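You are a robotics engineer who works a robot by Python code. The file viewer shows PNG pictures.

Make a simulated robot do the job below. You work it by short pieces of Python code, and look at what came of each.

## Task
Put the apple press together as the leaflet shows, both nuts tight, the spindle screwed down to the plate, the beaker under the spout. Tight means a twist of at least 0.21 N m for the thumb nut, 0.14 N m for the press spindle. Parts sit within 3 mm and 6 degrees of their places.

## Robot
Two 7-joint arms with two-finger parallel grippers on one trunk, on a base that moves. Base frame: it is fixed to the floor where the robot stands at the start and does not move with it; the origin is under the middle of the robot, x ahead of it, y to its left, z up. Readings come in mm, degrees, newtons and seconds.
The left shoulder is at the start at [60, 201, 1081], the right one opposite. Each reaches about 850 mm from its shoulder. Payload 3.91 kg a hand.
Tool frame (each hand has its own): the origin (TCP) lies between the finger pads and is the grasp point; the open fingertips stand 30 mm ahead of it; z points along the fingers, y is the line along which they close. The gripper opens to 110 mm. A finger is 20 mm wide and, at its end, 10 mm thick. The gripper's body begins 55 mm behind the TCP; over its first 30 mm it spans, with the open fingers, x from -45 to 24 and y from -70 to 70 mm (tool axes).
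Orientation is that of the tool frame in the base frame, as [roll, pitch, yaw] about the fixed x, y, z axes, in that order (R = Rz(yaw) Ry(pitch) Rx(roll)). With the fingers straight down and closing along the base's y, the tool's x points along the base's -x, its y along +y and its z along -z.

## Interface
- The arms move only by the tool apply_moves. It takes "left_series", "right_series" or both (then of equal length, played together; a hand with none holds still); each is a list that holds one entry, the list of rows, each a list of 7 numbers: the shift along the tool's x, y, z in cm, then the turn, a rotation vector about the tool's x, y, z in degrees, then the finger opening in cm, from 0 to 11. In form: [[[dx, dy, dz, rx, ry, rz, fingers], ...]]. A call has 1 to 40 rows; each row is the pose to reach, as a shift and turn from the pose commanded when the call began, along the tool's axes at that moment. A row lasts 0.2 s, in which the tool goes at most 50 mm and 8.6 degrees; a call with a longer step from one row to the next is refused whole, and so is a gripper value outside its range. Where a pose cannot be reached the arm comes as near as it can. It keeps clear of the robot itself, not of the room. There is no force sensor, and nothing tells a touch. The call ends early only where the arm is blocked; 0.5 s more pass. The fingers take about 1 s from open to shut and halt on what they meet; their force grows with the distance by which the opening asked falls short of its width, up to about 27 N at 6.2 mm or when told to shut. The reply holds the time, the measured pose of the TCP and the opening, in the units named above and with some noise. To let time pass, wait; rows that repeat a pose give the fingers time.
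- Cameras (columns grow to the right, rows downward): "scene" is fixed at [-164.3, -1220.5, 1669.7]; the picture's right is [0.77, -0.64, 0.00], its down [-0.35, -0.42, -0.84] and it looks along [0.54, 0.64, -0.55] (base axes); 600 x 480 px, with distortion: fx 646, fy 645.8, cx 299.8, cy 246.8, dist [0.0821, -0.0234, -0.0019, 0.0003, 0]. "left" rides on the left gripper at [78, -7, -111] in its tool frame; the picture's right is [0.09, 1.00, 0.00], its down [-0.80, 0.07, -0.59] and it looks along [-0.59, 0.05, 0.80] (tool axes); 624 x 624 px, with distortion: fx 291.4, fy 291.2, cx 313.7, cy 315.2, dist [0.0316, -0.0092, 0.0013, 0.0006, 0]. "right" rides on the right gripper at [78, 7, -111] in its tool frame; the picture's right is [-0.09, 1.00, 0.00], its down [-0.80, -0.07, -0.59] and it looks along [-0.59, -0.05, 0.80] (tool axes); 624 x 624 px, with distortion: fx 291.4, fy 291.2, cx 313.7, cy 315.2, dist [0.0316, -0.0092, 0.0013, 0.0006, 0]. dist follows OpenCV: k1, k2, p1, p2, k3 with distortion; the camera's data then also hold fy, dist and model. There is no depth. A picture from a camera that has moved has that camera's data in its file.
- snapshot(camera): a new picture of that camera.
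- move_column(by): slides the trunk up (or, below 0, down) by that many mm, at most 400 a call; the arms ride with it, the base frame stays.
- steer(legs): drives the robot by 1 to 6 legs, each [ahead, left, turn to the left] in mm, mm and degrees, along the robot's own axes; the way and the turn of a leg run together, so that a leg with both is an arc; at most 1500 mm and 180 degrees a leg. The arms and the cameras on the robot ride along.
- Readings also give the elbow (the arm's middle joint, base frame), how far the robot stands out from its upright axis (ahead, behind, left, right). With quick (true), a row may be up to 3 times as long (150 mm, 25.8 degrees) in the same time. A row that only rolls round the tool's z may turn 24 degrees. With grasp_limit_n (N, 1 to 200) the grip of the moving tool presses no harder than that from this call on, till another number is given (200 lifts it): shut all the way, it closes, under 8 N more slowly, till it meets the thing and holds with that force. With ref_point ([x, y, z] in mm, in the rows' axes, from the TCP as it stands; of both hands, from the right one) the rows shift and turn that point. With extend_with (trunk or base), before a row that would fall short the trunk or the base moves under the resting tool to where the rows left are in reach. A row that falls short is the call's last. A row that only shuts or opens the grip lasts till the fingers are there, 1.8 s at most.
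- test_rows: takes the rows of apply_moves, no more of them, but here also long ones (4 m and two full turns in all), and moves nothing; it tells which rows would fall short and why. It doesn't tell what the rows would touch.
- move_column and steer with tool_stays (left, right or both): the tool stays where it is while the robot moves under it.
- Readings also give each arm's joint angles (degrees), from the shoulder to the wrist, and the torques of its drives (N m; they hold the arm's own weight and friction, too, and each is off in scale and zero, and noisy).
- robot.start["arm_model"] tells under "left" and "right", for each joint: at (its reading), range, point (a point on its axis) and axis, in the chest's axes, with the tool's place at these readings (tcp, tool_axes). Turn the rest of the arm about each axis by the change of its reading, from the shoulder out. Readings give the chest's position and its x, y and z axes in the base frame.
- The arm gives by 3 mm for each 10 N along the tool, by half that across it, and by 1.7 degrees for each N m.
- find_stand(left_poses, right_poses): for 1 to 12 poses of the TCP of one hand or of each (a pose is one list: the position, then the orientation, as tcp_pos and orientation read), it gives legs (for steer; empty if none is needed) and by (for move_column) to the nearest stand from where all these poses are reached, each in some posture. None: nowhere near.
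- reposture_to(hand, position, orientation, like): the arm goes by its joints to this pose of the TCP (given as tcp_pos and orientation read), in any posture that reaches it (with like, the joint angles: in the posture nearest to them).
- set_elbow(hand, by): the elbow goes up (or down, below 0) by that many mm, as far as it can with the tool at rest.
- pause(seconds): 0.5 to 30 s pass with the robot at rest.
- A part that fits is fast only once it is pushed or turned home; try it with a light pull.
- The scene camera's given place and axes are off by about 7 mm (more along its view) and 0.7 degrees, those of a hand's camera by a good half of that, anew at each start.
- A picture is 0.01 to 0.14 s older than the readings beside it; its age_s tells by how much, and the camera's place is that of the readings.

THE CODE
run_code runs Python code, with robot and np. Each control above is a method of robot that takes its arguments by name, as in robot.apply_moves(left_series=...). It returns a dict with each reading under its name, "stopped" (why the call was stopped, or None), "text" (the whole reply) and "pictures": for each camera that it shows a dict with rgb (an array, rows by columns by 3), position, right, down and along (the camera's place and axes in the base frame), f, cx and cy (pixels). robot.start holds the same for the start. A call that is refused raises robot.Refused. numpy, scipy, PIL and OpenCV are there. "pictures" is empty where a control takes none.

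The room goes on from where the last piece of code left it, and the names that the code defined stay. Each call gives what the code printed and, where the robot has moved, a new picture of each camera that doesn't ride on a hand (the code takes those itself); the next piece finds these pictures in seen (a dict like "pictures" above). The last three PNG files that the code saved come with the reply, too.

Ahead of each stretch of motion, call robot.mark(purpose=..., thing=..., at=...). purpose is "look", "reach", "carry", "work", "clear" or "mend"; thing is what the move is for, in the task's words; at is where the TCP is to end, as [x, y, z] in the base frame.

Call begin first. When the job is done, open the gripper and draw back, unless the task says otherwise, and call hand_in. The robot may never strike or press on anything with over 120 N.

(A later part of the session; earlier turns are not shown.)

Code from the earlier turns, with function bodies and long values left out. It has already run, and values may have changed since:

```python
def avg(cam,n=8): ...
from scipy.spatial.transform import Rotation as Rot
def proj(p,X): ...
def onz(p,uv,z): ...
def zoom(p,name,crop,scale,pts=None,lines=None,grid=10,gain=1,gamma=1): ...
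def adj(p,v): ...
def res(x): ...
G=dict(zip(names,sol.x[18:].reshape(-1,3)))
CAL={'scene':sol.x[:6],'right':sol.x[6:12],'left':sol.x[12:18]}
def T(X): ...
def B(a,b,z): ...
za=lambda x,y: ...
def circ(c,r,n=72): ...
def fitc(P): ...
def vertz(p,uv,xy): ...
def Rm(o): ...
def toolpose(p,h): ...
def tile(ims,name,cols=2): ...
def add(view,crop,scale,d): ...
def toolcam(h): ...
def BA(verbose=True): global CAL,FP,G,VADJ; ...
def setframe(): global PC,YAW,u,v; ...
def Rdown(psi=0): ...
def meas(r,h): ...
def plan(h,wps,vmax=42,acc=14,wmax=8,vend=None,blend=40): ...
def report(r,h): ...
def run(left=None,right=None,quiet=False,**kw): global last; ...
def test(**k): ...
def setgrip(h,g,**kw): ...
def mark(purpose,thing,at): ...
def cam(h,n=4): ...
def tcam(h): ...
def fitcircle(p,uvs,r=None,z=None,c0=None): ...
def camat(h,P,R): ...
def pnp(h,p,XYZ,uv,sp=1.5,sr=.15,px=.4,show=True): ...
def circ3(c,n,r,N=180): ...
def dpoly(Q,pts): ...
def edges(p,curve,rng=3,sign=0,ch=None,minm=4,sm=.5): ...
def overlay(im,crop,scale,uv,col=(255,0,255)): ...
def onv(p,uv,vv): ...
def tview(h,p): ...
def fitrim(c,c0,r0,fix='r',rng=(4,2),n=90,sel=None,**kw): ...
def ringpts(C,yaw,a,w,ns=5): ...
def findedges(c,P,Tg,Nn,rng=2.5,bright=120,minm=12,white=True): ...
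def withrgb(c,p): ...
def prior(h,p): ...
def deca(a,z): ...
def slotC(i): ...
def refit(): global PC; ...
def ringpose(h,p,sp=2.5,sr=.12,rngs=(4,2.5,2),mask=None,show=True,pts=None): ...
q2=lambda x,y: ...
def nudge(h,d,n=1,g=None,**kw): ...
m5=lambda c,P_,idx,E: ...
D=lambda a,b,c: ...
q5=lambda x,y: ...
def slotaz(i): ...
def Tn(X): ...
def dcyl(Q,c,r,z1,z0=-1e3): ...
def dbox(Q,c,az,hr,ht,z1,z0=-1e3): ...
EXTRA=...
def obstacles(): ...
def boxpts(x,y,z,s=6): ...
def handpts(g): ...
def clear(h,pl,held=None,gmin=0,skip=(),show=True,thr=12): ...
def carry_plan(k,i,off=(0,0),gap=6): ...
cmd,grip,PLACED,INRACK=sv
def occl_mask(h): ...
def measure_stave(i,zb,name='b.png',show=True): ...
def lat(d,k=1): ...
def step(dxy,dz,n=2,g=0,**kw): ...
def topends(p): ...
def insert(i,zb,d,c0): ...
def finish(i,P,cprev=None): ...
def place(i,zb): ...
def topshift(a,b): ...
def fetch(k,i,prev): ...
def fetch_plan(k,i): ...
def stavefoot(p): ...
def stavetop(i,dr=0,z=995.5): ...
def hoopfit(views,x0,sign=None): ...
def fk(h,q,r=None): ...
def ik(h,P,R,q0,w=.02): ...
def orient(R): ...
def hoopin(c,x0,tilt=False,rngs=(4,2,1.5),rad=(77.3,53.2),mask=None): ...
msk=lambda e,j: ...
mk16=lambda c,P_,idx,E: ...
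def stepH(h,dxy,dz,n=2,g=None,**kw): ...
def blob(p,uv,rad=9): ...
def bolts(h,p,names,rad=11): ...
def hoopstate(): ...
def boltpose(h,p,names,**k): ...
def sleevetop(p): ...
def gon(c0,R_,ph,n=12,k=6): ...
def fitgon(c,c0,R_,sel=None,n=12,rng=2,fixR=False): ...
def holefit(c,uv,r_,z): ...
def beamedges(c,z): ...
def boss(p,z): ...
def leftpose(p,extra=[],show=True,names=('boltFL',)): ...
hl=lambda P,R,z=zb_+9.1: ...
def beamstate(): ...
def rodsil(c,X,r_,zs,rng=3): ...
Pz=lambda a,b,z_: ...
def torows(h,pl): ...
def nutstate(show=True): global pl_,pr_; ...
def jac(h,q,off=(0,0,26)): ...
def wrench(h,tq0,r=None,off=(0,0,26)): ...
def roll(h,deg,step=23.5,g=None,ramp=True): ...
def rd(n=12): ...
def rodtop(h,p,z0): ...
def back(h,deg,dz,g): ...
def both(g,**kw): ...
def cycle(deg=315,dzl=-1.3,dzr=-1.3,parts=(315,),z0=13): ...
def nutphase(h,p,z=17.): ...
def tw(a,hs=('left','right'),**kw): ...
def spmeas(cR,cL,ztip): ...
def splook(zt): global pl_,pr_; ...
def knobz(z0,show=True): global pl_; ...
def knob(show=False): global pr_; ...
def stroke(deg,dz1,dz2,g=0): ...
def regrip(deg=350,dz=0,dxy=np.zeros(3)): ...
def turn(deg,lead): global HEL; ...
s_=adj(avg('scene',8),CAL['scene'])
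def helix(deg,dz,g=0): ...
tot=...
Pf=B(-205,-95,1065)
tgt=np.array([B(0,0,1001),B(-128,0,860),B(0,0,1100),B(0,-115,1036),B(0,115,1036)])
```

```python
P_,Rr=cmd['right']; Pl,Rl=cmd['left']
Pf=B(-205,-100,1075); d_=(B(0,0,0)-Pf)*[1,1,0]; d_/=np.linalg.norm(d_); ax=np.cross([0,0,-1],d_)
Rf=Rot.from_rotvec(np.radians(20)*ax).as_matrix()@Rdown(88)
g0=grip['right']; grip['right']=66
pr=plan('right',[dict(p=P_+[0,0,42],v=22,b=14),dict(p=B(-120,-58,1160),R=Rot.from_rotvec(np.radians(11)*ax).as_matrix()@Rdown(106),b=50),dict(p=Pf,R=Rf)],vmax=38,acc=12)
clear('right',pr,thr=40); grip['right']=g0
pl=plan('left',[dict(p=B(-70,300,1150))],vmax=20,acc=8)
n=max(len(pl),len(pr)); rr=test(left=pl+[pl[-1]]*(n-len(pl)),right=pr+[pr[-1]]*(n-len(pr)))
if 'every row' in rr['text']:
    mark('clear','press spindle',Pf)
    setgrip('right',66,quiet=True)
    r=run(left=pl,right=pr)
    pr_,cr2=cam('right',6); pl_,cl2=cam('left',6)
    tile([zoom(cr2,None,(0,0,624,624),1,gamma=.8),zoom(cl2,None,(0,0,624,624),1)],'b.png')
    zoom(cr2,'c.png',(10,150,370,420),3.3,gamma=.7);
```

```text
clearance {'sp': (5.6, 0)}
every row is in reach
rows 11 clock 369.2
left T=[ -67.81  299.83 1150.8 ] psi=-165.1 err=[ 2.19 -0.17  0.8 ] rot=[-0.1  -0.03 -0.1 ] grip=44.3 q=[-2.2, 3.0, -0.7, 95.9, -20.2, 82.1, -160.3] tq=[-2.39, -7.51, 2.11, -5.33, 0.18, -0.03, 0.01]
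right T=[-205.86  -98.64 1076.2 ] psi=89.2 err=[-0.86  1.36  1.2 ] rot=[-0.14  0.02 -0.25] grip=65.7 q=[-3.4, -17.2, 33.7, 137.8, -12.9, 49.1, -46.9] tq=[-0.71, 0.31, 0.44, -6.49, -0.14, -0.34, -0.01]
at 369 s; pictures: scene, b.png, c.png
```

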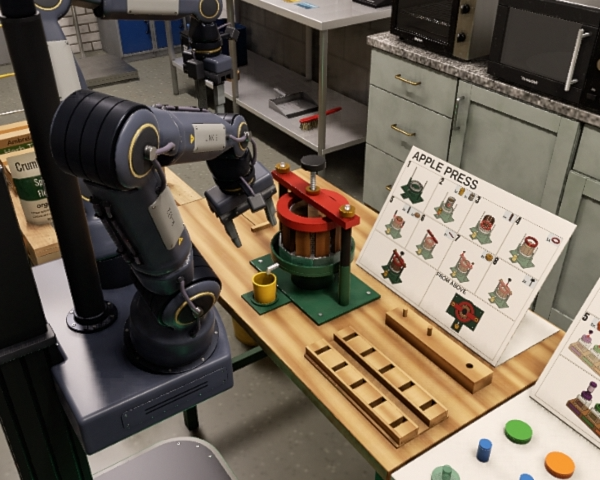

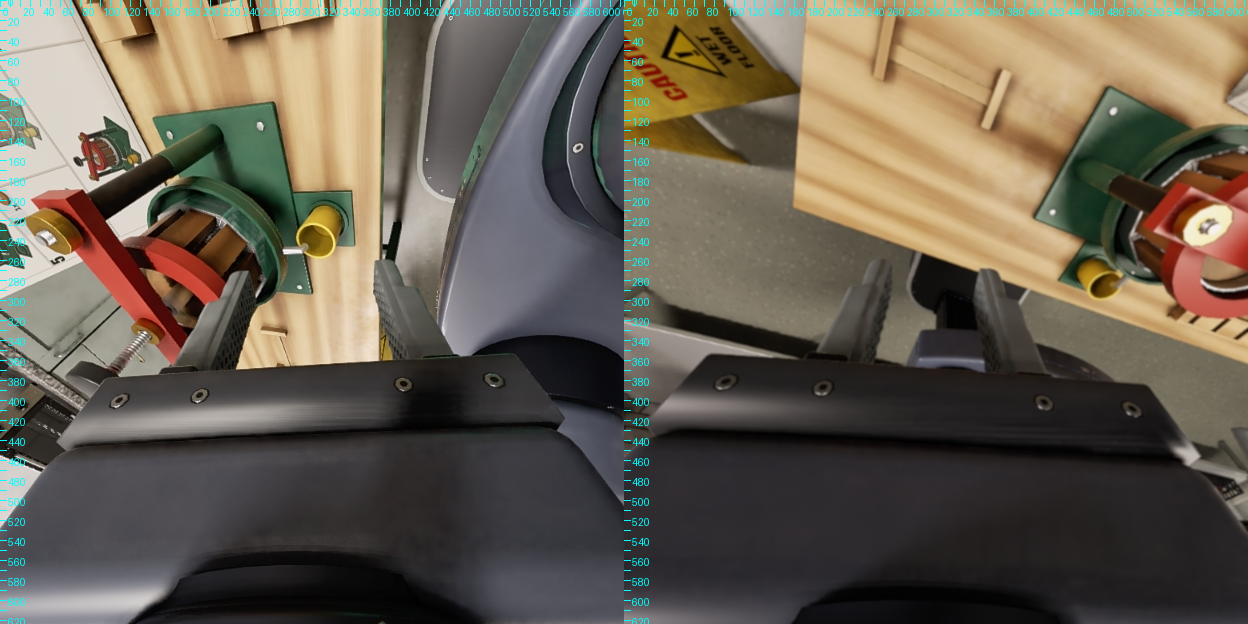

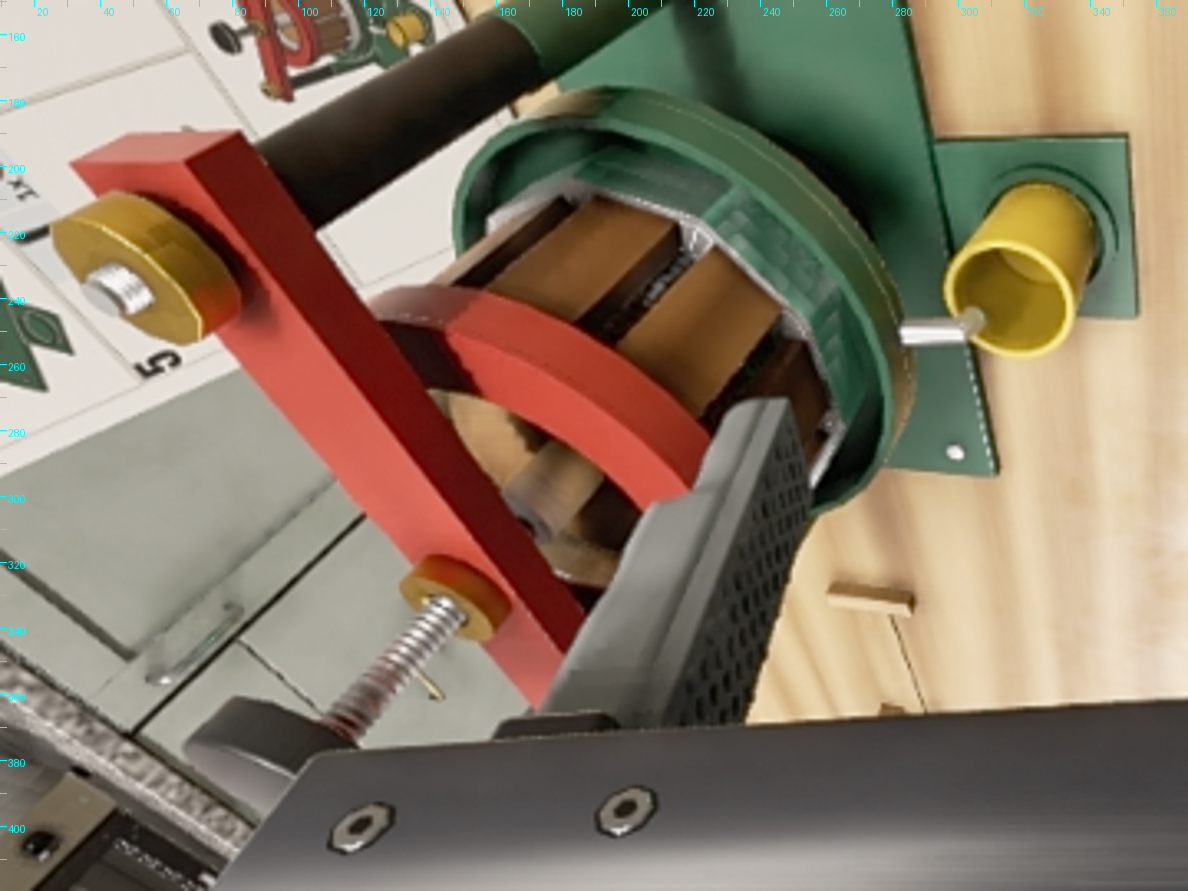

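```python
pr_,_=cam('right',16)
Pq,Rq,cR=boltpose('right',pr_,['boltFR','boltBR','boltFL'],sp=1.2,sr=.15,px=.25)
cc=lambda uu,vv,z_,r_:circ(B(uu,vv,z_),r_)
tile([zoom(cR,None,(145,280,200,335),10,gamma=.55),zoom(cR,None,(145,280,200,335),10,gamma=.55,lines=[cc(0,0,999.5,11),cc(0,0,999.5,6),cc(0,0,1002,6)])],'b.png')
print('beaker G',T(G['beaker']),'seat',T(G['seat']))
uvb=(316,240)
for z_ in(860,):
    x,e,m=fitrim(cR,onz(cR,uvb,z_),26,fix='z',rng=(4,2),n=72); print('beaker rim',T(x[:3]),x[3],m)
s_=adj(avg('scene',12),CAL['scene']); zoom(s_,'c.png',(230,140,390,335),5.5,gamma=.8);
# leaflet's last picture for comparison
zoom(s_,'d.png',(355,140,580,370),4.5);
```

```text
pnp [-205.46  -98.6  1074.64] minus cmd [-0.46  1.4  -0.36] rot [ 0.11  0.32 -0.55] rms px 0.2663714733086466
beaker G [ -0.33 202.82 852.72] seat [-128.7     0.43  809.51]
beaker rim [-124.84   -1.45  860.  ] 24.110121430654885 0.39868221584745345
at 369 s; pictures: b.png, c.png, d.png
```

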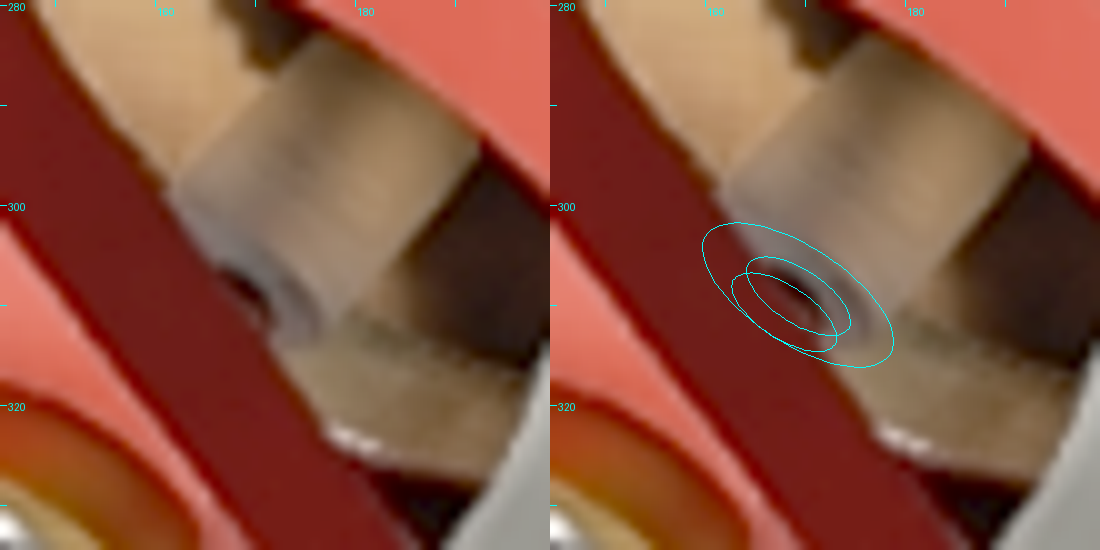

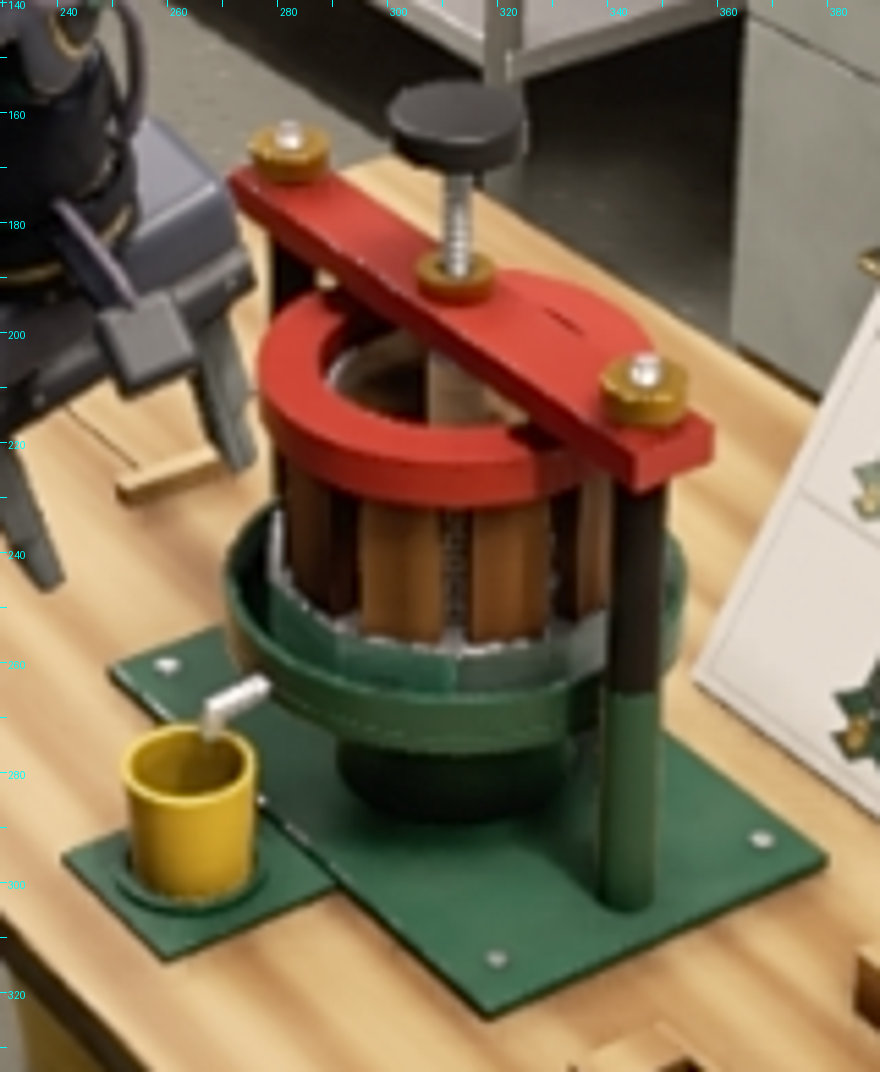

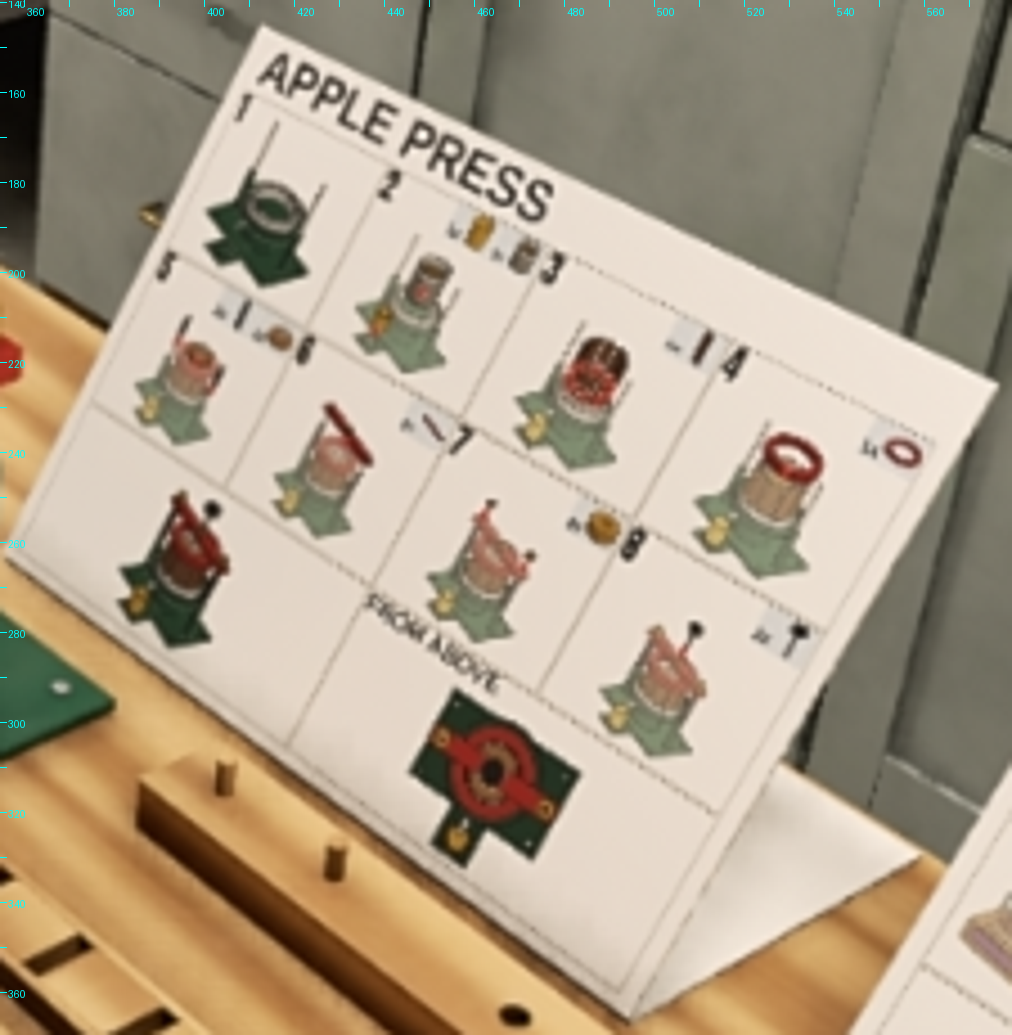

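```python
pl_,_=cam('left',12)
Pw,Rw,cL=boltpose('left',pl_,['boltBL','boltFL'],sp=1.2,sr=.15,px=.25)
zs=858.9; S=B(-128.7,.43,zs); ims=[]
for nm,c,crop,sc in(('R',cR,(285,185,360,270),6),('L',cL,(425,225,510,310),6),('S',s_,(240,260,290,315),9.2)):
    for r_ in(25.,):
        x,e,m=fitrim(c,S,r_,fix='z',rng=(2.5,1.5),n=72); print(nm,'rim',T(x[:3]),round(x[3],2),round(m,2),len(e))
    ims.append(zoom(c,None,crop,sc,gamma=.75,lines=[circ(S,25.5),circ(B(-128.7,.43,809.5),28.5)]))
tile(ims,'b.png')
```

```text
pnp [ -69.57  299.12 1150.65] minus cmd [ 0.43 -0.88  0.65] rot [-0.11  0.13 -0.07] rms px 0.07891154805078052
R rim [-128.23   -0.6   858.9 ] 23.98 0.33 62
L rim [-127.24   -0.2   858.9 ] 21.89 0.07 70
S rim [-128.56   -1.4   858.9 ] 21.84 0.11 66
at 369 s; pictures: b.png
```

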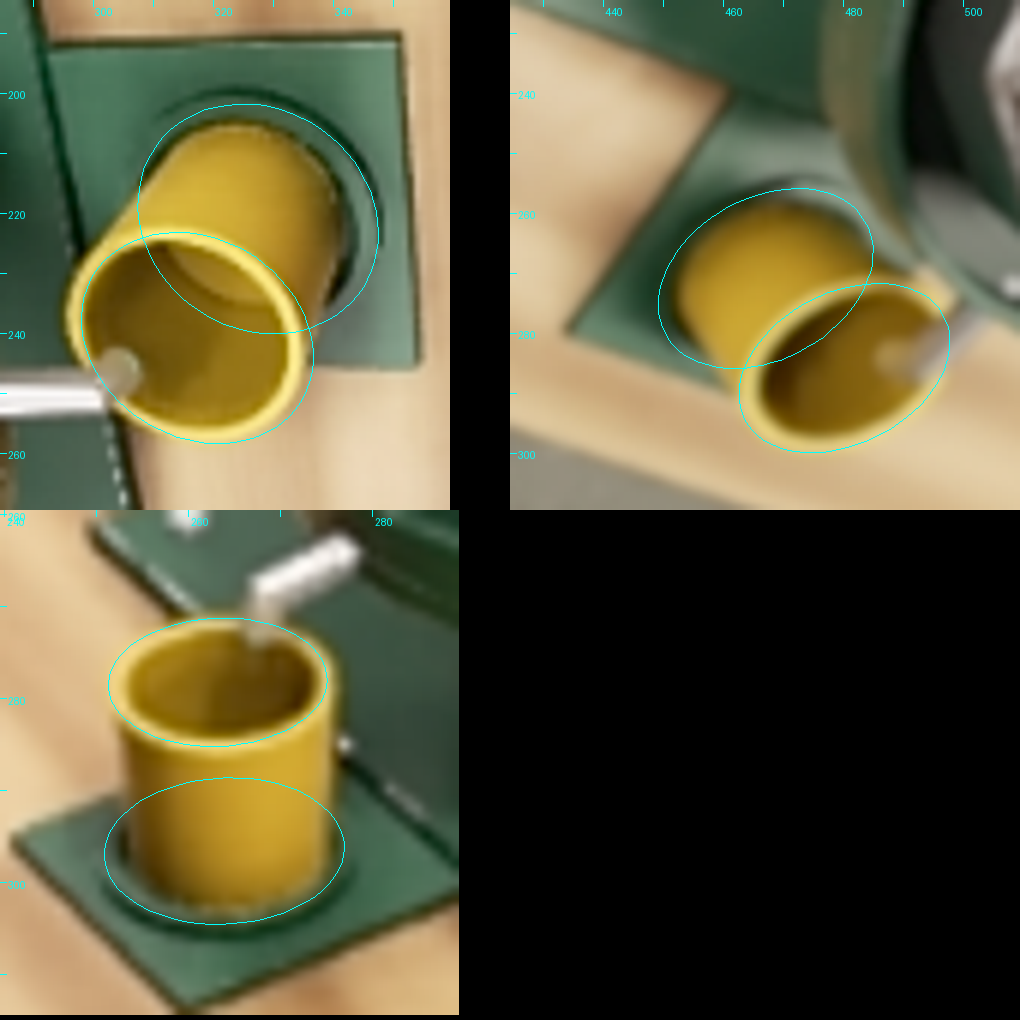

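Request:
hand_in()

```text
Handed in.
```

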